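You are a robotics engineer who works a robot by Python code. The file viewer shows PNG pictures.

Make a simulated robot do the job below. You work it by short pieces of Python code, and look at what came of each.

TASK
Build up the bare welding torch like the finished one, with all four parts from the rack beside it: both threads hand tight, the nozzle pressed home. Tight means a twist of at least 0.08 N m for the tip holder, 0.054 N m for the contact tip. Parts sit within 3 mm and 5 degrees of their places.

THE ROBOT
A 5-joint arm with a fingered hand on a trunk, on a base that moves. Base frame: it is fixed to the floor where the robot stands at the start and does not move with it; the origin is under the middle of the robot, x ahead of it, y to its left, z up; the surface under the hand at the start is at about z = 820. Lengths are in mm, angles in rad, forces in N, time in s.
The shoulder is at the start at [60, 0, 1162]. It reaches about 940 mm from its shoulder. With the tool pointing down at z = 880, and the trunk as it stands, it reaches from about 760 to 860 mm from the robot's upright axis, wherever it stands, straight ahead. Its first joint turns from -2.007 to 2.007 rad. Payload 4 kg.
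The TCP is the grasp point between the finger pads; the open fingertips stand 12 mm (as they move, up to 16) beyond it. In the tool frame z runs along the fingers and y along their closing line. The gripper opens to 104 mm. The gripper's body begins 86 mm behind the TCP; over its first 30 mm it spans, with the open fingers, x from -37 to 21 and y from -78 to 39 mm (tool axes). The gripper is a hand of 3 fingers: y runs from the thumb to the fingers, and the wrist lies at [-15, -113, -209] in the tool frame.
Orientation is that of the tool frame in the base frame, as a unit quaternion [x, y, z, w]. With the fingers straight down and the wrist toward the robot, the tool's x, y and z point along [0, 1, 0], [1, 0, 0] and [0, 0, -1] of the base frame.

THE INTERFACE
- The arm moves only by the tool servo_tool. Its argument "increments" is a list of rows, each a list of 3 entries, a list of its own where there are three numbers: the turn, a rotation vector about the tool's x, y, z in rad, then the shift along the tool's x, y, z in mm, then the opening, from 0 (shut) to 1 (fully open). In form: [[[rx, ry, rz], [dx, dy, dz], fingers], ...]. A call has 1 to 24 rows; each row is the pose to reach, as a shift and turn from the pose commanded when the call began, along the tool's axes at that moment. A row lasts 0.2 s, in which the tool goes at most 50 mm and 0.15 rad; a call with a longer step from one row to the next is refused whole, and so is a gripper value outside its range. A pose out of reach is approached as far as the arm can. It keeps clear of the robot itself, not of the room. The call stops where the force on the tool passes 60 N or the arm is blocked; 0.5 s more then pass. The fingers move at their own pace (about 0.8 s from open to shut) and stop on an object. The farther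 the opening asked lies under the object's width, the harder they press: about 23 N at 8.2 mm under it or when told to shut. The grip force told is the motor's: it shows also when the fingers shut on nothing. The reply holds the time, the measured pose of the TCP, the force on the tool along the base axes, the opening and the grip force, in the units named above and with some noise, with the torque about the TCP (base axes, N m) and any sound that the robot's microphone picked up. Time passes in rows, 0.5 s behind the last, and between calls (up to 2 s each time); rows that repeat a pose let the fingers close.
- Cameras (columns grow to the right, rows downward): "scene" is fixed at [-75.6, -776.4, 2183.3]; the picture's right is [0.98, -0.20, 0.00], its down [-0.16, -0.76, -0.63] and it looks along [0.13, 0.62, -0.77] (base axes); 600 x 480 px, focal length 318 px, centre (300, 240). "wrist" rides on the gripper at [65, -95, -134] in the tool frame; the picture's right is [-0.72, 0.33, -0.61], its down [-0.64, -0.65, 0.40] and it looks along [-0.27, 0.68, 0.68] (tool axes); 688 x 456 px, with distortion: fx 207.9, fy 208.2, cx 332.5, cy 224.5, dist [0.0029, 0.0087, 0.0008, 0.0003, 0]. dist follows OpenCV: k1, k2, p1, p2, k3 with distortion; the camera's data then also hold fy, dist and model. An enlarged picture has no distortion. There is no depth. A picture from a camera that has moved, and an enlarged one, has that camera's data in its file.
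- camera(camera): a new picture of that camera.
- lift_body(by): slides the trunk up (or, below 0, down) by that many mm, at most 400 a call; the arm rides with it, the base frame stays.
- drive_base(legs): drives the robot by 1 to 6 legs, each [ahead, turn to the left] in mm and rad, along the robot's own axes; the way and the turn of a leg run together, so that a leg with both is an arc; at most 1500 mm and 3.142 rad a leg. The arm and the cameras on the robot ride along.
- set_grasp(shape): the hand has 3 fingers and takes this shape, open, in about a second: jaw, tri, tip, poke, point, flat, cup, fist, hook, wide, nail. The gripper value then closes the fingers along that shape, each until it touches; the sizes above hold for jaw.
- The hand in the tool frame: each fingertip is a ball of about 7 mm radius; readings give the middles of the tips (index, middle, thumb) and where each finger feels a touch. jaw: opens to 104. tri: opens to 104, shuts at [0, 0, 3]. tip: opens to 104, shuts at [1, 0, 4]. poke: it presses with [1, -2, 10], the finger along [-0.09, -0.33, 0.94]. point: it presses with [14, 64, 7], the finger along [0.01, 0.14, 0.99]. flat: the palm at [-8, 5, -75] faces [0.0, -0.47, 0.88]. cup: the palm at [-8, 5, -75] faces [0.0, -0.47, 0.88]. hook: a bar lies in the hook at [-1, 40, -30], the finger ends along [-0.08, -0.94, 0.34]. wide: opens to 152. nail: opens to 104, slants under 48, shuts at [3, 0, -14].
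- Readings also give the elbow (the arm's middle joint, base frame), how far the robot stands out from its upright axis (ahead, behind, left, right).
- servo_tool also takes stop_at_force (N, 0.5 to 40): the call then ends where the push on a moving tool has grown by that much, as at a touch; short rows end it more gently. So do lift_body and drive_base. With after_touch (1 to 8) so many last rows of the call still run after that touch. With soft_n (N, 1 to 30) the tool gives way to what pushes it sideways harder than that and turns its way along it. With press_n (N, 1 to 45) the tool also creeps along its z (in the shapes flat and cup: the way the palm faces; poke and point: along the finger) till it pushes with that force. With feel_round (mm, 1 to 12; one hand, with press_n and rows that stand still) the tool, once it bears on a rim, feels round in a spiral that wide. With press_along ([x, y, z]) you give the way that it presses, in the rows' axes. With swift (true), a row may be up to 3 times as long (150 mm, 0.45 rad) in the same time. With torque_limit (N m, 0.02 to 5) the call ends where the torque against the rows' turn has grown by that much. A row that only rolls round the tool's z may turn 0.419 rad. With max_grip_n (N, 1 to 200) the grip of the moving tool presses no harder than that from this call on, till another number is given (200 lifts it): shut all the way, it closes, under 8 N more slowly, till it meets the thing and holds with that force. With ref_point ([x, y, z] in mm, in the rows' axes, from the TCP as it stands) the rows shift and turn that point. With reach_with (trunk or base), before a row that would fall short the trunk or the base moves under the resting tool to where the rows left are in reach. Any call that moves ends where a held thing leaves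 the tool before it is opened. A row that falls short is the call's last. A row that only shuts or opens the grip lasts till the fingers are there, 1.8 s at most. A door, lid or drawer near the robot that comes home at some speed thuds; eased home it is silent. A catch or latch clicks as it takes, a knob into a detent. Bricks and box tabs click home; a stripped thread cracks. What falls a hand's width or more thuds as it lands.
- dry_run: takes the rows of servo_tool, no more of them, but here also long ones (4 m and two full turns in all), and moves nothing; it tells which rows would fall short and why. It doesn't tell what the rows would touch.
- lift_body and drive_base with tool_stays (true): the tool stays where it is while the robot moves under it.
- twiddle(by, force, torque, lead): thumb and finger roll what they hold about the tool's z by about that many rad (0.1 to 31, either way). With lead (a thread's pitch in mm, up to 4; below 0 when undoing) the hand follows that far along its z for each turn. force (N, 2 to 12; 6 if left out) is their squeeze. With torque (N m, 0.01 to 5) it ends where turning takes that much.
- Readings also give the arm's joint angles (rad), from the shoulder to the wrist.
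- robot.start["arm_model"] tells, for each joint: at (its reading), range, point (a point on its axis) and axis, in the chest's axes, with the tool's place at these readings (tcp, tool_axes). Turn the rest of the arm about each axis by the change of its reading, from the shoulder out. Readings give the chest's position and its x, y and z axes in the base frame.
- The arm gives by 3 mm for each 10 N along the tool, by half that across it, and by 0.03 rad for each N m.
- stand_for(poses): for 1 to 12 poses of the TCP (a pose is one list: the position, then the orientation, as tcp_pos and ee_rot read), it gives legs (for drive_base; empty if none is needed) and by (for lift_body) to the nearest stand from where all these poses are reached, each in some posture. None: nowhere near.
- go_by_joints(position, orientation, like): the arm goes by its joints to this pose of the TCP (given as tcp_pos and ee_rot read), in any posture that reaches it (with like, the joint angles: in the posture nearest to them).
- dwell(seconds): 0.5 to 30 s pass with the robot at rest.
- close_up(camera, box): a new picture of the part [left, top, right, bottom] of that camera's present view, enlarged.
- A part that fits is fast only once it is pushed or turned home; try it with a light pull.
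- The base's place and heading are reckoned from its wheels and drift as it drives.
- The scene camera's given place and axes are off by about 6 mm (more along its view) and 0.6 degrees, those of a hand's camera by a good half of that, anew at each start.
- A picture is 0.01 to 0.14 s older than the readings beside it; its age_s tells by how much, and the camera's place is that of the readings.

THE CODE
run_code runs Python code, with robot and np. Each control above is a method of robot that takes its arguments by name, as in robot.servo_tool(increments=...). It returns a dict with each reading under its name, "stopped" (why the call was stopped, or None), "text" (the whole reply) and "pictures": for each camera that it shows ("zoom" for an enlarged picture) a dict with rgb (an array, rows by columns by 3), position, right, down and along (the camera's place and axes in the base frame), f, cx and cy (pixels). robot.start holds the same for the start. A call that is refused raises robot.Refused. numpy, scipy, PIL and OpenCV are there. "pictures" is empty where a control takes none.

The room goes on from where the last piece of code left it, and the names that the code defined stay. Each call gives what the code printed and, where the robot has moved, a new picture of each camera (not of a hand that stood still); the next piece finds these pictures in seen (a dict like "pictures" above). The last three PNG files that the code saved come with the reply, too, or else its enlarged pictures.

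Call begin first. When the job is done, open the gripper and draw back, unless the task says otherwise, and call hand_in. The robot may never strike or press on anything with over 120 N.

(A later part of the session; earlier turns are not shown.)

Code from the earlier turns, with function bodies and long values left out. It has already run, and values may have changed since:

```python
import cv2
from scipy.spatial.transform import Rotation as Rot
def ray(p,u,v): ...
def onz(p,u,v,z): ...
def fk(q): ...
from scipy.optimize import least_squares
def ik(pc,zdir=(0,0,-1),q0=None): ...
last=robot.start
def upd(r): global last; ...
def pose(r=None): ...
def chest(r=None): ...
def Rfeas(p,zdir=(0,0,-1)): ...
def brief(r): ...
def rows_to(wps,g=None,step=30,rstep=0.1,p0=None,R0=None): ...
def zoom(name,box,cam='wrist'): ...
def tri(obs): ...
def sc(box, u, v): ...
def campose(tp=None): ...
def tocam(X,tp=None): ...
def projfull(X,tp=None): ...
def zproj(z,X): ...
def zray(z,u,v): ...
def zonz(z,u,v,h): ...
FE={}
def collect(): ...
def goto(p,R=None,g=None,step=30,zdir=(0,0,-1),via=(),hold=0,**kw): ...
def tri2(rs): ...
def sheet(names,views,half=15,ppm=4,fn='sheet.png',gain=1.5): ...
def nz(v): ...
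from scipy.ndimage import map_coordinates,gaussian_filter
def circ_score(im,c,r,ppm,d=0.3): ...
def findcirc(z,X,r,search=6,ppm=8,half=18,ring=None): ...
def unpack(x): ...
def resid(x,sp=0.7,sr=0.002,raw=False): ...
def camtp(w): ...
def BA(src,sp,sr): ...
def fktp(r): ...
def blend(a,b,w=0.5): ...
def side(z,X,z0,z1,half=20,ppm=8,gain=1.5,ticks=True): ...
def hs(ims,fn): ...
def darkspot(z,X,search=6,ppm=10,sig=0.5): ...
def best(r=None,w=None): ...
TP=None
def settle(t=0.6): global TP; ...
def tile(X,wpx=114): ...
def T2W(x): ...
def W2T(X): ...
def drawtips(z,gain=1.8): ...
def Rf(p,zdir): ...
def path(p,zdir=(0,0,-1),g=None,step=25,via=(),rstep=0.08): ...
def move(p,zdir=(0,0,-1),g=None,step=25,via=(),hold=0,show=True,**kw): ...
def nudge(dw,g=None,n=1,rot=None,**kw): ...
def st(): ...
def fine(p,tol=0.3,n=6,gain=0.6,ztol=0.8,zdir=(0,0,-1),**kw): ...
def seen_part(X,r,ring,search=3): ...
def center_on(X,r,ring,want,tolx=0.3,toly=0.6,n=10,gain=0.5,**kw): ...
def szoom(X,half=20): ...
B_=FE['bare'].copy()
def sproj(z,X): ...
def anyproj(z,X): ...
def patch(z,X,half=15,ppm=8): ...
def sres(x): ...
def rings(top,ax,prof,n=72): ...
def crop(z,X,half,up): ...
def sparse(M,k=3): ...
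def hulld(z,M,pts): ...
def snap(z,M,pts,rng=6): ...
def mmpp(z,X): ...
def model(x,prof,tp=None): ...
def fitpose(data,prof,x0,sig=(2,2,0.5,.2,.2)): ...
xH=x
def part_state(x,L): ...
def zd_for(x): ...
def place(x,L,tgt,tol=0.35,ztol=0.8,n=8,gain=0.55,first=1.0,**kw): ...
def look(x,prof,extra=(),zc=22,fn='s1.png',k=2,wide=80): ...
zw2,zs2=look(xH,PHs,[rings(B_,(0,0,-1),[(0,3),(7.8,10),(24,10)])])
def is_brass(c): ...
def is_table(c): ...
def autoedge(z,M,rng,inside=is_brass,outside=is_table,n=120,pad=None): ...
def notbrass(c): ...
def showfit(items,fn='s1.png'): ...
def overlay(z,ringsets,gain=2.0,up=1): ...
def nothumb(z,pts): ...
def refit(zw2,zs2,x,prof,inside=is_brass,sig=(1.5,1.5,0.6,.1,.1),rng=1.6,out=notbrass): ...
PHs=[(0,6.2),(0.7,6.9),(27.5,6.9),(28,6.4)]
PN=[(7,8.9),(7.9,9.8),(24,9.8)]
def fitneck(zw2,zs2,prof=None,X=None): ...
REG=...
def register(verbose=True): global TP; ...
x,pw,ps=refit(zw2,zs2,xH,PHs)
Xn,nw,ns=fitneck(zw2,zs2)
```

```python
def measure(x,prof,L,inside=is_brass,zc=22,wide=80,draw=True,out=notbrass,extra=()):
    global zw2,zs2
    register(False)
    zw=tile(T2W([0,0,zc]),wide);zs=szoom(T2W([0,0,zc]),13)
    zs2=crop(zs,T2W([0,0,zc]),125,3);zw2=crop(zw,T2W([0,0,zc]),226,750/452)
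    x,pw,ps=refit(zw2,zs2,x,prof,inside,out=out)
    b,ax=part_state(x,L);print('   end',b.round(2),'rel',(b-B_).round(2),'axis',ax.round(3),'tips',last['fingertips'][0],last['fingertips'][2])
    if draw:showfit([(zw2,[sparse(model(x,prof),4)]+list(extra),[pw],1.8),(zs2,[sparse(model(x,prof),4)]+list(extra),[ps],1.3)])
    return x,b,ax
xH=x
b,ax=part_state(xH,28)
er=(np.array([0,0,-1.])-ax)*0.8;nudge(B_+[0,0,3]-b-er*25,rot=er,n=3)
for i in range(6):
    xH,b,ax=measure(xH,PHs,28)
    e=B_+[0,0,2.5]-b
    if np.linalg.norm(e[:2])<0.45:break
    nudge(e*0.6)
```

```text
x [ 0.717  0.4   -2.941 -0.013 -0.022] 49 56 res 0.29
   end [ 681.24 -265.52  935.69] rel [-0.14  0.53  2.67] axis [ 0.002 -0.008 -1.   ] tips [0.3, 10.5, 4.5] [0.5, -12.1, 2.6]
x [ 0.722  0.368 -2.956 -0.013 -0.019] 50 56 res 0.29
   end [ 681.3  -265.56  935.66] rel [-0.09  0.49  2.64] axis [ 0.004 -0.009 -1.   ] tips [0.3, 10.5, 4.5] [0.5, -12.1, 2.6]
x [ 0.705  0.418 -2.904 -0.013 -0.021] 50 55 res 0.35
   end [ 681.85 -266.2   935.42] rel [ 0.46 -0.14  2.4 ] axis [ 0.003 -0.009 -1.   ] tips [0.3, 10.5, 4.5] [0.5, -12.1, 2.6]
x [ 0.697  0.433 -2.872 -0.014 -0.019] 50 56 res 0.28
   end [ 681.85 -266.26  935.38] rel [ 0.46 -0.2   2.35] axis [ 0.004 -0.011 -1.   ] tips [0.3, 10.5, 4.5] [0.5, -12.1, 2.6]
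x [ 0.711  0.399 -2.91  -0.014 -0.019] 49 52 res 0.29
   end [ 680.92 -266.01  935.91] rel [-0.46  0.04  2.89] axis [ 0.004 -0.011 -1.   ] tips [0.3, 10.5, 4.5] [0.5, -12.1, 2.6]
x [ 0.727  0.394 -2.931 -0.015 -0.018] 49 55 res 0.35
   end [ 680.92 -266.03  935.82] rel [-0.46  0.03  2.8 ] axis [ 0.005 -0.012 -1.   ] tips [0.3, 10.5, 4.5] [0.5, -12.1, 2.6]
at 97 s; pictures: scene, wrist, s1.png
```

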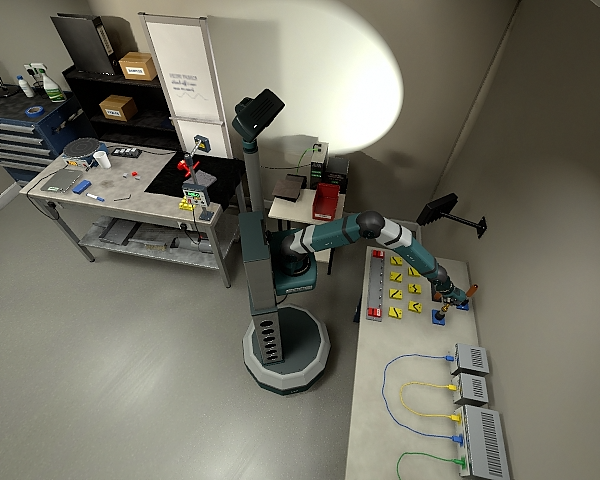

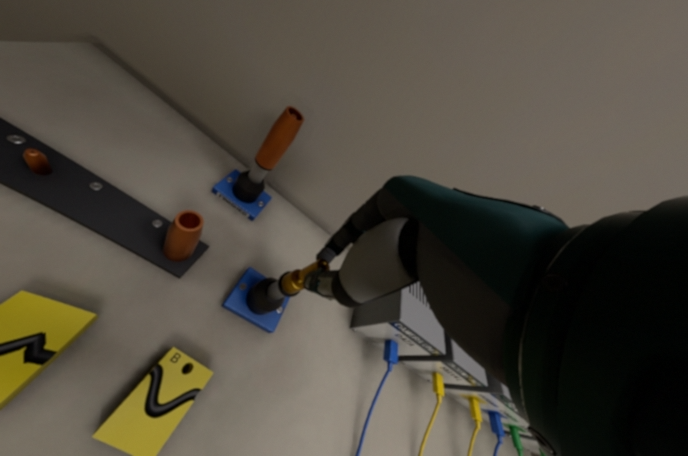

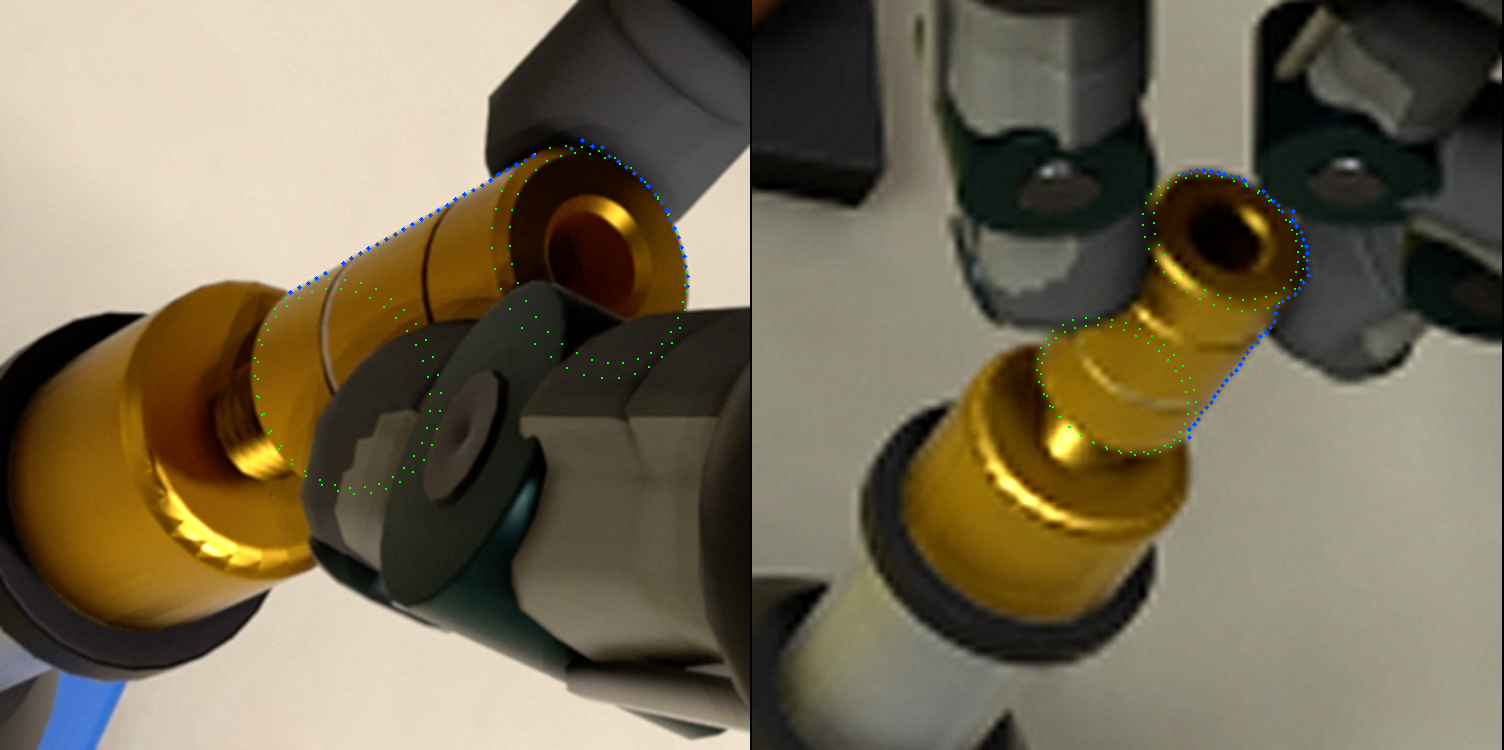

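```python
print(last['text'])
for i in range(7):
    nudge(np.array([0,0,-1.4]),n=2)
    xH,b,ax=measure(xH,PHs,28);print('F',last['contact_force'],last.get('mean force'))
    if last['contact_force'][2]>1.8:break
```

```text
clock: 96.6
tcp_pos: [680.9, -265.6, 960.0]
ee_rot: [0.843, 0.538, 0.01, 0.01]
contact_force: [-0.6, 0.6, -0.2]
mean force: [-0.46, 0.27, -0.39]
wrist_torque: [-0.02, 0.0, 0.02]
width: 8.0
gripper_force: 7.0
shape: tip
fingertips: [[0.3, 10.5, 4.5], [-9.1, -2.8, -58.8], [0.5, -12.1, 2.6]]
touch: [[1.2, 7.0, 4.7], -, [0.6, -7.5, 4.9]]
joint angles: [0.428, 0.787, 0.0, 1.515, 0.0, 0.168, 0.009]
elbow: [301.9, -113.0, 1374.8]
trunk travel left (down, up): [-675.0, 315.0]
robot x, y, heading: [0.3, 0.6, 0.003]
stands out: [721.0, 286.0, 326.0, 326.0]
chest position: [0.3, -1.0, 1162.4]
chest axes: [[1.0, 0.0, -0.0001], [0.0, 1.0, 0.0], [0.0001, 0.0, 1.0]]
x [ 0.719  0.39  -2.92  -0.014 -0.019] 48 52 res 0.46
   end [ 681.1  -266.12  934.05] rel [-0.29 -0.06  1.03] axis [ 0.004 -0.011 -1.   ] tips [0.3, 10.5, 4.5] [0.5, -12.1, 2.6]
F [-0.2, -0.4, -0.7] [-0.32, -0.19, -0.25]
x [ 0.306  0.601 -2.884 -0.02  -0.034] 45 49 res 0.39
   end [ 680.77 -266.56  932.87] rel [-0.62 -0.5  -0.15] axis [-0.012 -0.01  -1.   ] tips [0.3, 10.5, 4.5] [-1.4, -11.4, 2.8]
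F [0.4, 0.6, -1.1] [-0.05, 0.18, -0.29]
x [ 0.429 -0.1   -2.495 -0.007 -0.031] 47 54 res 0.36
   end [ 681.28 -265.96  930.86] rel [-0.11  0.1  -2.16] axis [-0.004  0.001 -1.   ] tips [0.3, 10.5, 4.5] [-0.7, -13.6, 2.9]
F [-1.1, 0.3, -1.3] [-0.19, 0.45, -1.48]
x [ 0.557  0.082 -3.092 -0.01  -0.028] 46 51 res 0.33
   end [ 681.33 -266.    930.85] rel [-0.05  0.05 -2.18] axis [-0.002 -0.004 -1.   ] tips [0.3, 10.5, 4.5] [-0.4, -12.9, 3.0]
F [0.1, 0.4, 2.1] [-0.68, -0.11, 1.55]
at 102 s; pictures: scene, wrist, s1.png
```

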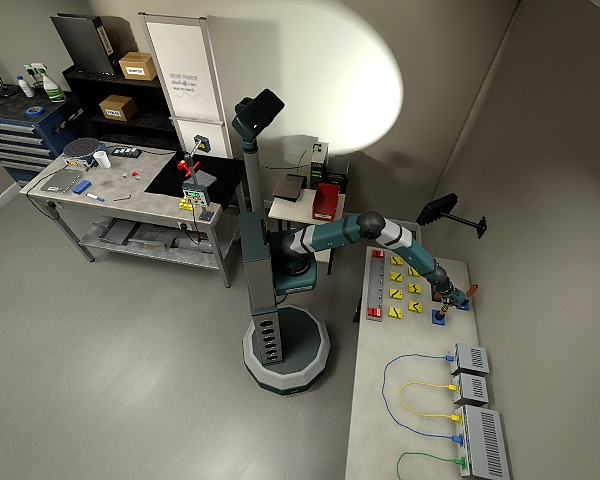

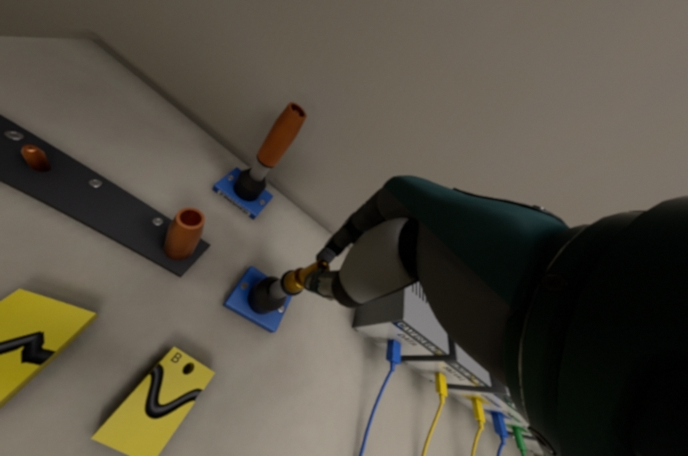

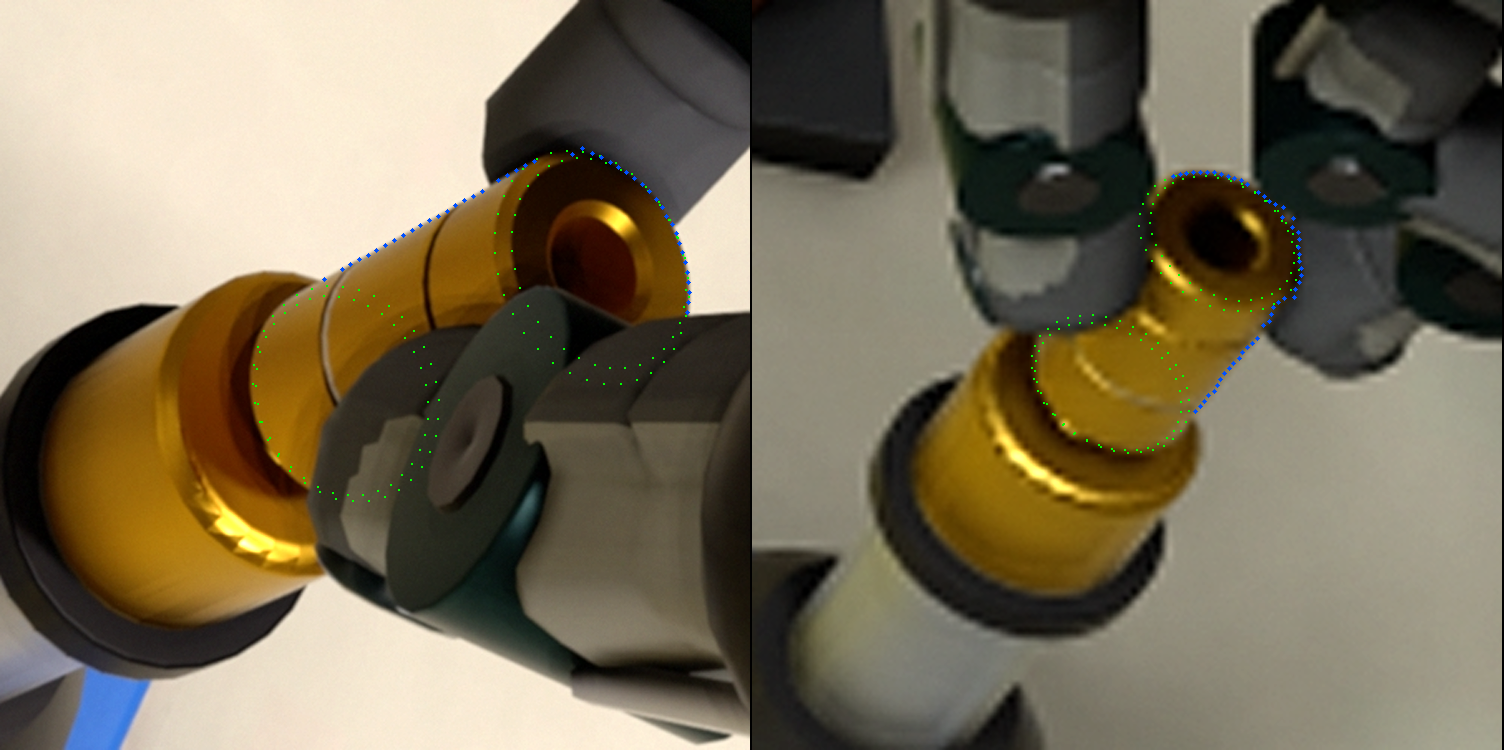

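```python
r=upd(robot.twiddle(by=3.2,force=6,torque=0.05,lead=1.25));print(r['text'])
settle();xH,b,ax=measure(xH,PHs,28);st()
```

```text
clock: 112.5
tcp_pos: [681.6, -266.2, 953.6]
ee_rot: [0.843, 0.538, 0.01, 0.011]
contact_force: [0.6, -1.0, -0.6]
wrist_torque: [0.01, 0.02, 0.0]
width: 17.2
gripper_force: 0.1
shape: tip
fingertips: [[3.3, 15.0, 3.3], [-9.0, -3.0, -51.6], [-3.2, -16.4, 3.4]]
joint angles: [0.428, 0.798, 0.0, 1.515, 0.0, 0.157, 0.009]
elbow: [307.6, -113.3, 1372.2]
trunk travel left (down, up): [-675.0, 315.0]
robot x, y, heading: [0.3, 0.6, 0.003]
stands out: [724.0, 286.0, 326.0, 326.0]
chest position: [0.3, -1.0, 1162.4]
chest axes: [[1.0, 0.0001, -0.0001], [-0.0001, 1.0, 0.0], [0.0001, 0.0, 1.0]]
fingers rolled: 3.246
strokes: 5
x [ 0.4   -0.108 -3.09  -0.006 -0.022] 53 59 res 0.29
   end [ 681.47 -266.02  930.03] rel [ 0.09  0.04 -3.  ] axis [ 0.005 -0.002 -1.   ] tips [0.3, 16.0, 3.3] [0.1, -16.6, 2.9]
TP [ 681.36 -266.38  954.94] z [ 0.027 -0.006 -1.   ] F [-0.1, -0.6, -0.1] T [0.0, -0.02, 0.02] w 17.8 g 0.1 tips [0.3, 16.0, 3.3] [0.1, -16.6, 2.9]
at 113 s; pictures: scene, wrist, s1.png
```

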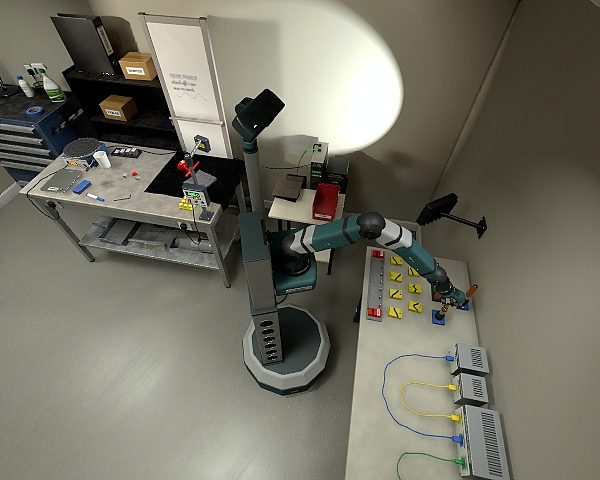

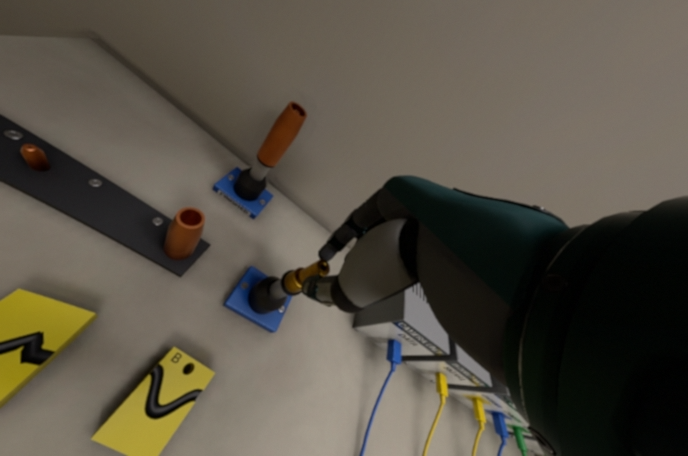

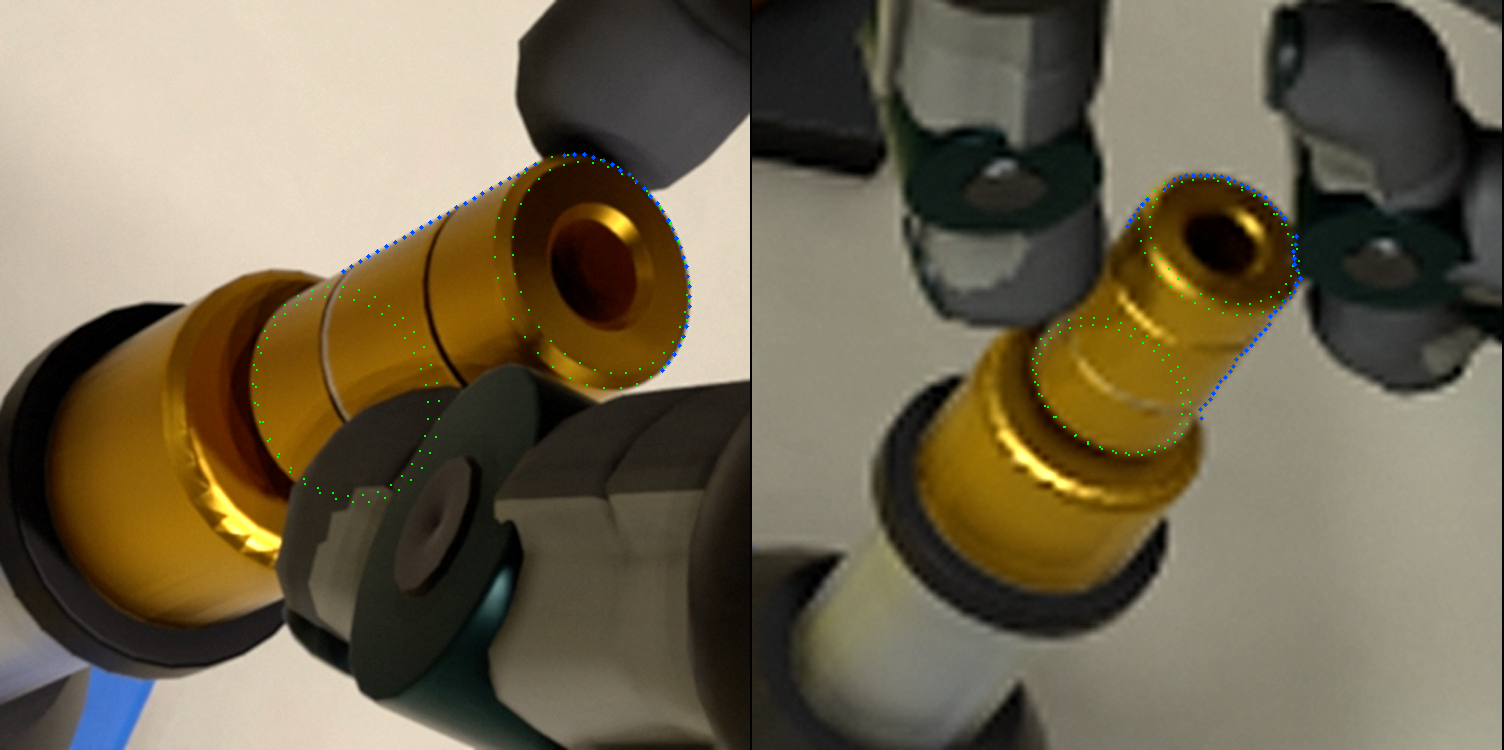

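```python
r=upd(robot.twiddle(by=12.6,force=6,torque=0.05,lead=1.25));print(r['text'])
settle();xH,b,ax=measure(xH,PHs,28);st()
```

```text
clock: 149.1
tcp_pos: [680.3, -265.7, 951.7]
ee_rot: [0.843, 0.538, 0.01, 0.011]
contact_force: [0.0, 0.9, 1.1]
mean force: [-1.08, 0.34, 0.18]
wrist_torque: [0.01, 0.0, -0.04]
width: 16.8
gripper_force: 0.0
shape: tip
fingertips: [[5.1, 14.8, 4.2], [-8.0, -3.3, -50.8], [-5.0, -15.5, 2.9]]
joint angles: [0.428, 0.803, 0.0, 1.515, 0.0, 0.152, 0.009]
elbow: [308.3, -112.4, 1372.3]
trunk travel left (down, up): [-675.0, 315.0]
robot x, y, heading: [0.3, 0.6, 0.003]
stands out: [725.0, 286.0, 326.0, 326.0]
chest position: [0.3, -1.0, 1162.4]
chest axes: [[1.0, 0.0001, -0.0001], [-0.0001, 1.0, 0.0], [0.0001, 0.0, 1.0]]
fingers rolled: 12.671
strokes: 17
x [ 0.502 -0.118 -2.362 -0.004 -0.027] 53 55 res 0.4
   end [ 681.37 -265.92  926.69] rel [-0.02  0.14 -6.33] axis [ 0.001  0.002 -1.   ] tips [0.4, 15.8, 4.1] [-0.6, -17.0, 3.1]
TP [ 681.3  -266.48  952.33] z [ 0.027 -0.006 -1.   ] F [-0.2, 0.2, -0.5] T [0.03, 0.01, 0.01] w 15.7 g 0.1 tips [0.4, 15.8, 4.1] [-0.6, -17.0, 3.1]
at 150 s; pictures: scene, wrist, s1.png
```

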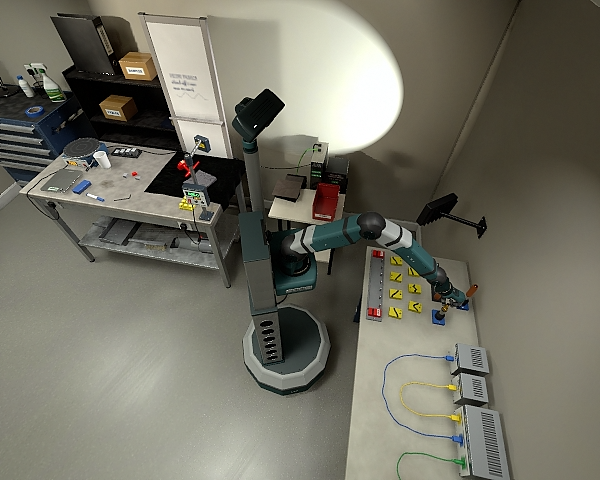

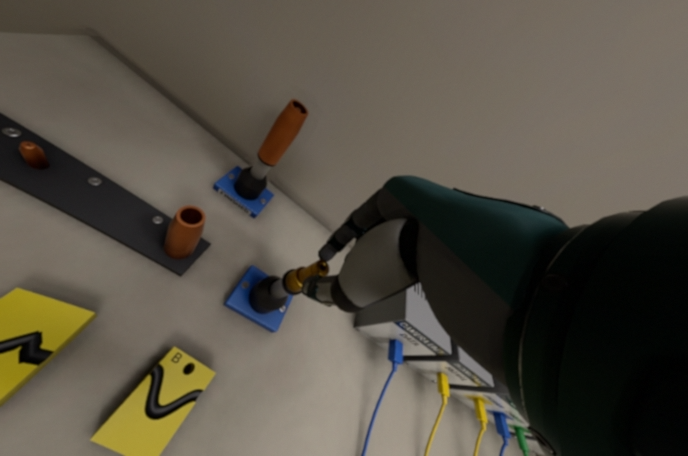

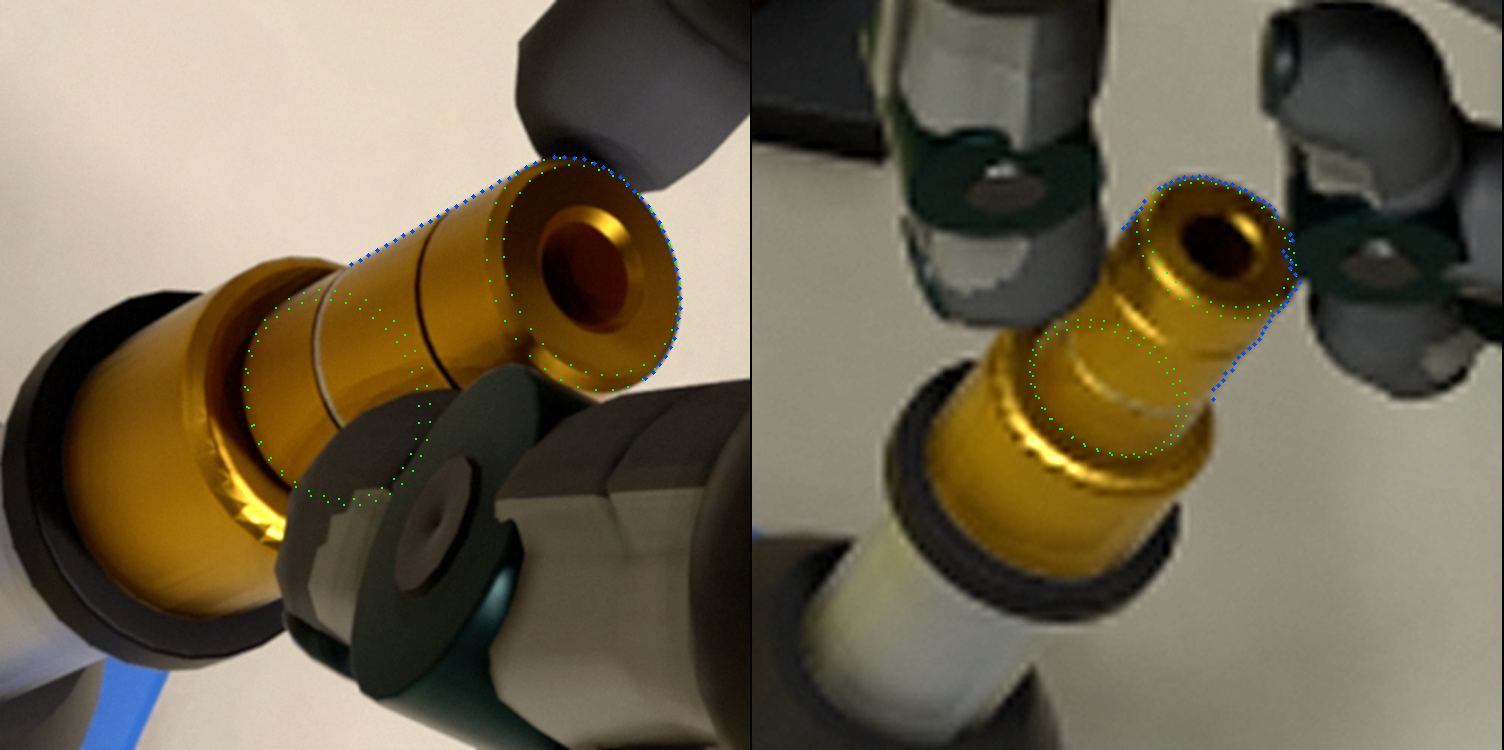

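```python
r=upd(robot.twiddle(by=8,force=12,torque=0.11,lead=1.5));print(r['text'])
settle();xH,b,ax=measure(xH,PHs,28);st()
```

```text
clock: 174.2
tcp_pos: [681.9, -266.9, 950.1]
ee_rot: [0.843, 0.538, 0.01, 0.011]
contact_force: [0.3, 1.1, -0.2]
mean force: [1.1, 0.39, -0.14]
wrist_torque: [-0.01, 0.0, 0.0]
width: 11.5
gripper_force: 4.5
shape: tip
fingertips: [[1.0, 11.2, 4.3], [-8.7, -3.1, -54.9], [0.0, -14.4, 3.7]]
touch: [[-0.1, 5.8, 3.3], -, [-0.9, -8.2, 3.0]]
joint angles: [0.428, 0.806, 0.0, 1.511, 0.0, 0.152, 0.01]
elbow: [306.2, -110.0, 1366.7]
trunk travel left (down, up): [-675.0, 315.0]
robot x, y, heading: [0.3, 0.6, 0.003]
stands out: [722.0, 286.0, 326.0, 326.0]
chest position: [0.4, -1.0, 1162.4]
chest axes: [[1.0, 0.0, -0.0002], [0.0, 1.0, 0.0], [0.0002, 0.0, 1.0]]
fingers rolled: 5.672
strokes: 8
stopped: the wrist has no room to roll
x [ 0.133 -0.492 -2.632 -0.005 -0.045] 45 47 res 0.57
   end [ 681.13 -265.83  925.91] rel [-0.26  0.23 -7.12] axis [-0.016  0.009 -1.   ] tips [1.0, 11.2, 4.3] [0.0, -14.4, 3.7]
TP [ 682.04 -266.42  951.28] z [ 0.027 -0.006 -1.   ] F [1.5, 0.8, 0.5] T [0.0, 0.0, 0.0] w 10.0 g 3.4 tips [1.0, 11.2, 4.3] [0.0, -14.4, 3.7]
at 175 s; pictures: scene, wrist, s1.png
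```

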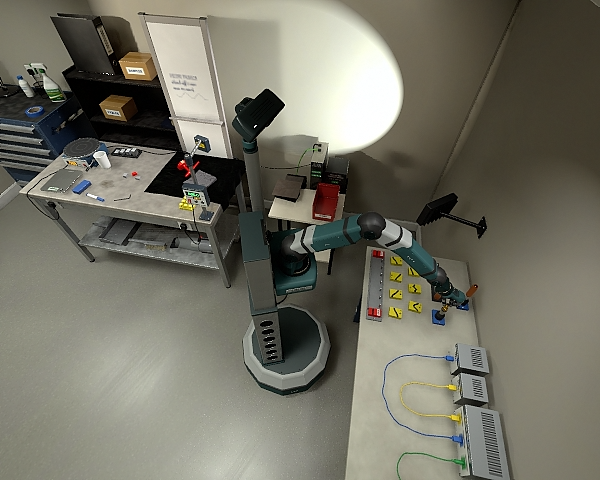

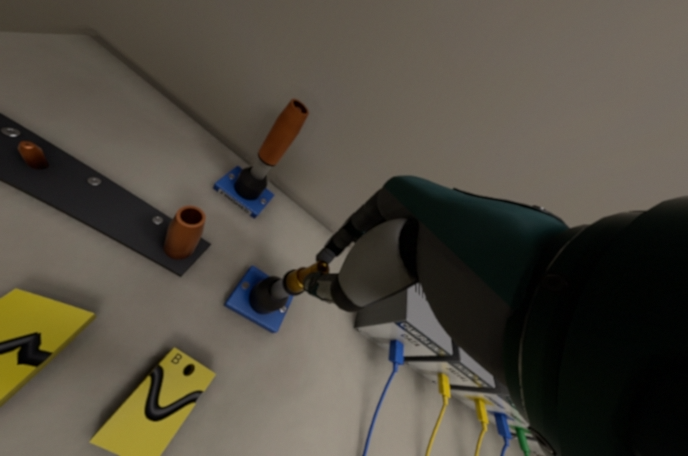

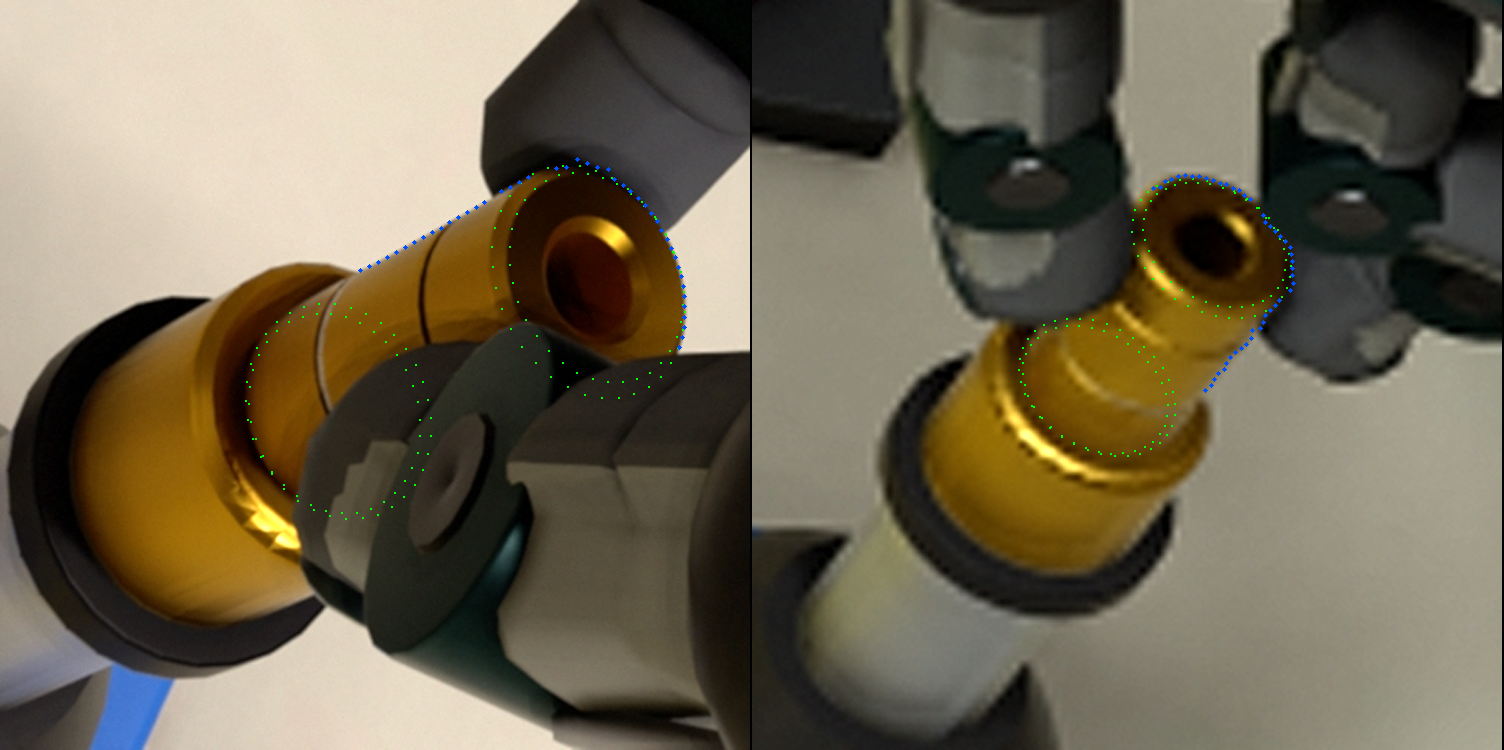

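```python
GR=0.2
r=upd(robot.servo_tool(increments=[[[0,0,0],[0,0,0],GR]]*2,max_grip_n=200));settle();register();st()
Htop=np.array([B_[0],B_[1],953.9])
print(W2T(Htop))
r=upd(robot.twiddle(by=2,force=12,torque=0.10,lead=1.5));print(r['text'])
settle();xH,b,ax=measure(xH,PHs,28);st()
```

```text
reg ['r1', 'r2', 'r3', 'b1', 'f1', 'f2', 'noz'] [-0.023  0.993  0.036] [ 0.314 -0.038 -0.696] res 0.5
TP [ 681.79 -266.52  951.39] z [ 0.027 -0.006 -1.   ] F [0.1, 0.4, 1.1] T [0.0, -0.02, 0.0] w 20.3 g 0.1 tips [0.6, 17.3, 4.6] [-0.1, -18.0, 2.9]
[ 0.265 -0.496 -2.521]
clock: 184.1
tcp_pos: [681.8, -266.8, 950.5]
ee_rot: [0.843, 0.537, 0.01, 0.01]
contact_force: [0.4, 0.8, -0.6]
mean force: [0.3, 0.94, 0.1]
wrist_torque: [0.0, -0.01, -0.01]
width: 22.3
gripper_force: 0.0
shape: tip
fingertips: [[2.0, 16.2, 4.0], [-8.1, -3.9, -49.9], [0.9, -19.4, 3.0]]
joint angles: [0.426, 0.805, 0.0, 1.511, 0.0, 0.152, 0.01]
elbow: [306.2, -110.0, 1366.7]
trunk travel left (down, up): [-675.0, 315.0]
robot x, y, heading: [0.2, 0.6, 0.001]
stands out: [725.0, 286.0, 326.0, 326.0]
chest position: [0.1, -1.2, 1162.4]
chest axes: [[1.0, -0.0009, 0.0], [0.0009, 1.0, 0.0002], [0.0, -0.0002, 1.0]]
fingers rolled: 2.199
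strokes: 2
x [-0.08  -0.79  -2.651  0.003 -0.043] 52 57 res 0.45
   end [ 681.12 -265.64  925.95] rel [-0.27  0.42 -7.07] axis [-0.01   0.015 -1.   ] tips [0.4, 17.5, 3.5] [-0.4, -17.6, 2.6]
TP [ 682.23 -266.34  951.32] z [ 0.027 -0.006 -1.   ] F [0.5, 0.6, -0.1] T [0.02, 0.01, 0.0] w 19.1 g 0.1 tips [0.4, 17.5, 3.5] [-0.4, -17.6, 2.6]
at 185 s; pictures: scene, wrist, s1.png
```

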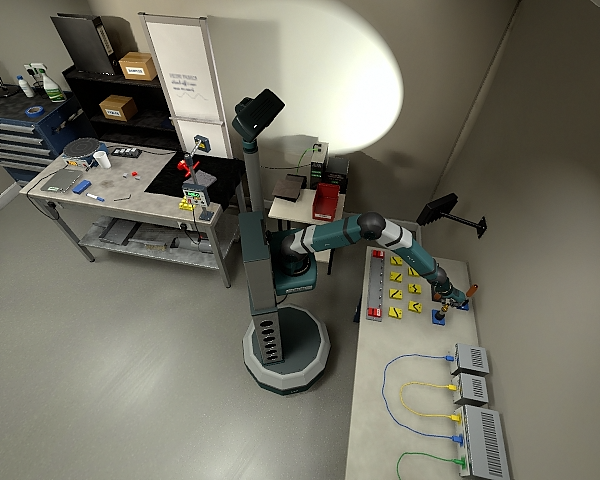

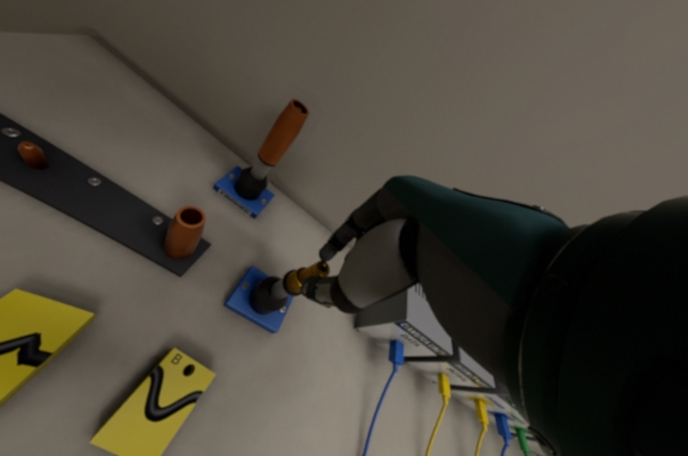

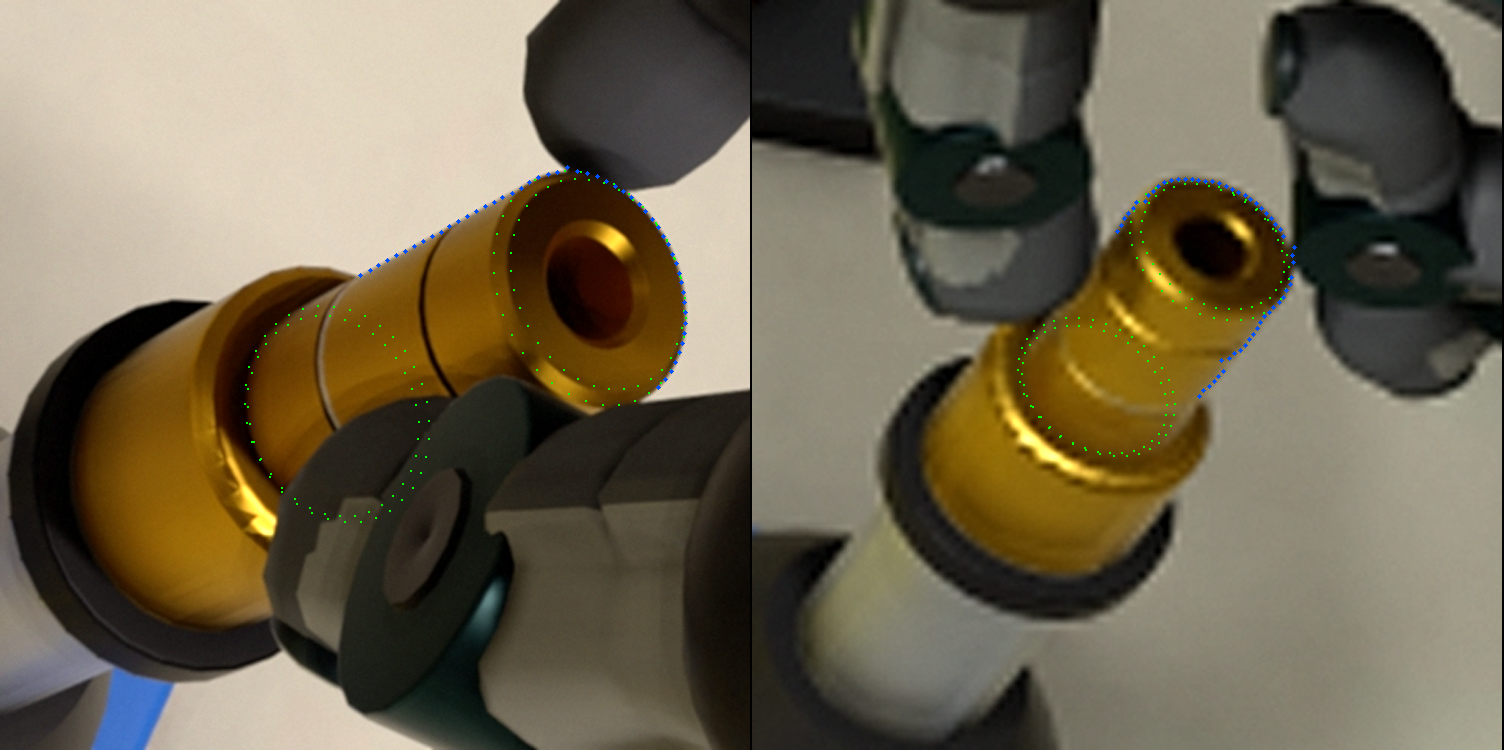

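```python
r=upd(robot.twiddle(by=6,force=12,torque=0.09,lead=0.5));print(r['text'])
settle();xH,b,ax=measure(xH,PHs,28);st()
```

```text
clock: 197.4
tcp_pos: [682.1, -263.8, 950.6]
ee_rot: [0.843, 0.538, 0.011, 0.009]
contact_force: [-0.1, 2.3, -0.5]
mean force: [-0.03, 1.21, -0.16]
wrist_torque: [0.02, -0.01, -0.01]
width: 12.2
gripper_force: 5.4
shape: tip
fingertips: [[0.9, 10.9, 3.0], [-8.3, -2.7, -58.3], [1.2, -12.4, 3.2]]
touch: [[-1.1, 6.0, 4.3], -, [-0.8, -6.2, 2.5]]
joint angles: [0.426, 0.805, 0.0, 1.513, 0.0, 0.15, 0.01]
elbow: [306.2, -110.0, 1366.7]
trunk travel left (down, up): [-675.0, 315.0]
robot x, y, heading: [0.3, 0.6, 0.003]
stands out: [722.0, 286.0, 326.0, 326.0]
chest position: [0.3, -0.8, 1162.4]
chest axes: [[1.0, 0.0, -0.0001], [0.0, 1.0, -0.0002], [0.0001, 0.0002, 1.0]]
fingers rolled: 3.124
strokes: 2
stopped: the wrist has no room to roll
x [-0.974  0.034 -2.801 -0.005 -0.034] 43 46 res 0.56
   end [ 681.28 -265.9   925.86] rel [-0.11  0.15 -7.16] axis [-0.005  0.005 -1.   ] tips [2.2, 9.9, 2.7] [0.9, -12.2, 3.3]
TP [ 681.88 -265.15  951.07] z [ 0.028 -0.005 -1.   ] F [-1.4, 1.8, -0.4] T [0.01, -0.01, 0.01] w 11.2 g 10.5 tips [2.2, 9.9, 2.7] [0.9, -12.2, 3.3]
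at 198 s; pictures: scene, wrist, s1.png
```

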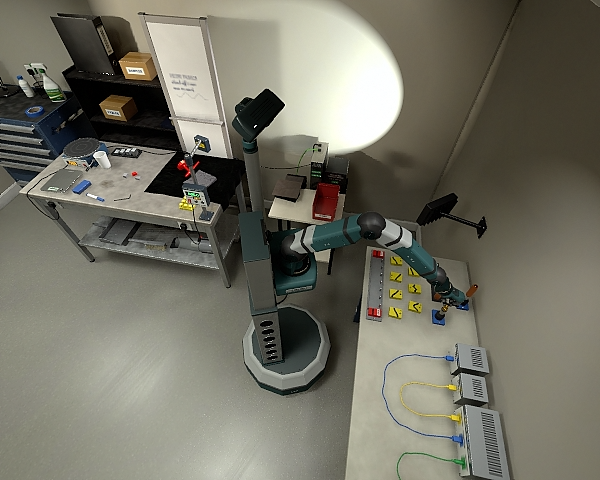

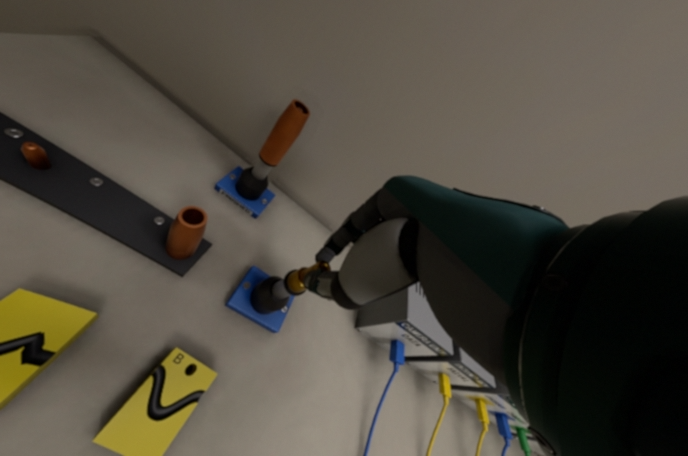

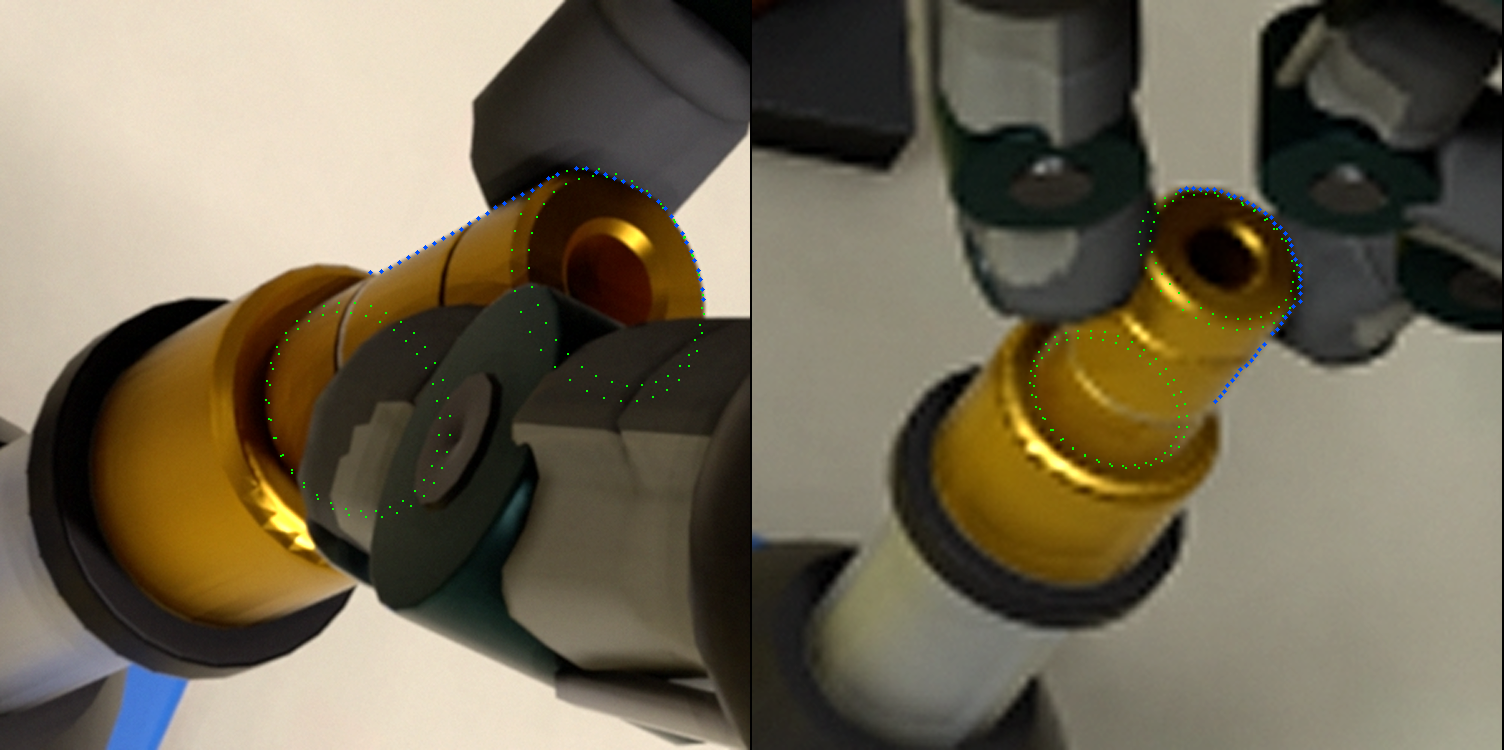

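```python
PC=np.array([0.3,-0.4,4.0])
def ikroll(P,q7,pitch=0.0):
    c,C=chest();q0=np.array(last['joint angles'],float);J=[0,1,3,5]
    def f(x):
        q=q0.copy();q[J]=x;q[6]=q7;p,R=fk(q);p=c+C@p;R=C@R
        return np.r_[p+R@PC-P,200*(R[2,1]-pitch)]
    s=least_squares(f,q0[J]);q=q0.copy();q[J]=s.x;q[6]=q7;p,R=fk(q);return c+C@p,C@R,q
def rollto(q7,dP=(0,0,0),g=None,n=None,level=False,**kw):
    g=GR if g is None else g
    q7a=ROLL[0];p0,R0=fktp(last);P0=p0+R0@PC;pit=R0[2,1] if level else 0.0
    pa,Ra,_=ikroll(P0,q7a,pit)
    n=n or max(1,int(np.ceil(abs(q7-q7a)/0.03)));rows=[]
    for k in range(1,n+1):
        pb,Rb,_=ikroll(P0+np.array(dP)*k/n,q7a+(q7-q7a)*k/n,pit*(1-k/n))
        rows.append([Rot.from_matrix(Ra.T@Rb).as_rotvec().tolist(),(Ra.T@(pb-pa)).tolist(),float(g)])
    r=upd(robot.servo_tool(increments=rows,**kw));ROLL[0]=q7
    if r['stopped']:print('STOP',r['stopped']);ROLL[0]=r['joint angles'][6]
    return r
def wrench(n=12):
    F=[];T=[]
    for i in range(n):
        r=upd(robot.dwell(seconds=0.5));F.append(r['mean force']);T.append(r['wrist_torque'])
    return np.mean(F,0),np.mean(T,0),np.std(T,0)
def yaw(): 
    R=fktp(last)[1];return np.arctan2(R[1,1],R[0,1])
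GR=0.23
upd(robot.servo_tool(increments=[[[0,0,0],[0,0,0],GR]]*2));settle();register()
ROLL=[last['joint angles'][6]]
for q7 in (-0.2,0,0.2):
    p,R,q=ikroll(np.array([681.4,-266,945]),q7);print(q7,np.arctan2(R[1,1],R[0,1]),R[:,2],q)
PG=np.array([681.35,-265.95,945.0])
rollto(-0.15,dP=PG-T2W(PC),level=True);settle();register();st()
for i in range(8):
    e=PG-T2W(PC);print(e.round(2))
    if np.linalg.norm(e[:2])<0.45 and abs(e[2])<1:break
    rollto(ROLL[0],dP=e*0.6);settle();register(False)
print(last['joint angles'],yaw())
W0=wrench(20);print(W0)
```

```text
reg ['r1', 'r2', 'r3', 'b1', 'f1', 'f2', 'noz'] [ 0.412 -0.099  0.346] [-0.071 -0.236 -0.689] res 0.5
-0.2 -0.2552217391493226 [-0.031 -0.117 -0.993] [ 0.414  0.817  0.     1.485  0.     0.184 -0.2  ]
0 -0.42620909938290324 [-0. -0. -1.] [0.426 0.818 0.    1.484 0.    0.194 0.   ]
0.2 -0.5962908631102799 [ 0.068  0.1   -0.993] [0.437 0.811 0.    1.51  0.    0.166 0.2  ]
reg ['r1', 'r2', 'r3', 'b1', 'f1', 'f2', 'noz'] [0.033 0.411 0.284] [ 0.536  0.856 -1.545] res 1.1
TP [ 681.76 -266.56  949.21] z [-0.024 -0.085 -0.996] F [-0.1, -0.4, 0.4] T [-0.03, -0.02, 0.03] w 25.8 g 0.1 tips [-0.1, 19.3, 4.2] [-0.2, -21.0, 2.7]
[-0.03  0.54 -0.2 ]
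[-0.38 -0.44 -0.15]
[-0.38 -0.44 -0.16]
[ 0.76  0.34 -0.02]
[0.79 0.37 0.02]
[-0.24  0.57  0.14]
[-0.44 -0.45 -0.88]
[ 0.44 -0.6   0.24]
[0.419, 0.817, 0.0, 1.487, 0.0, 0.185, -0.147] -0.30184543146860726
(array([-0.103, -0.035, -0.012]), array([ 0.007, -0.001, -0.002]), array([0.016, 0.02 , 0.021]))
at 220 s; pictures: scene, wrist, 676_zoom.png, 677_zoom.png, 678_zoom.png
```

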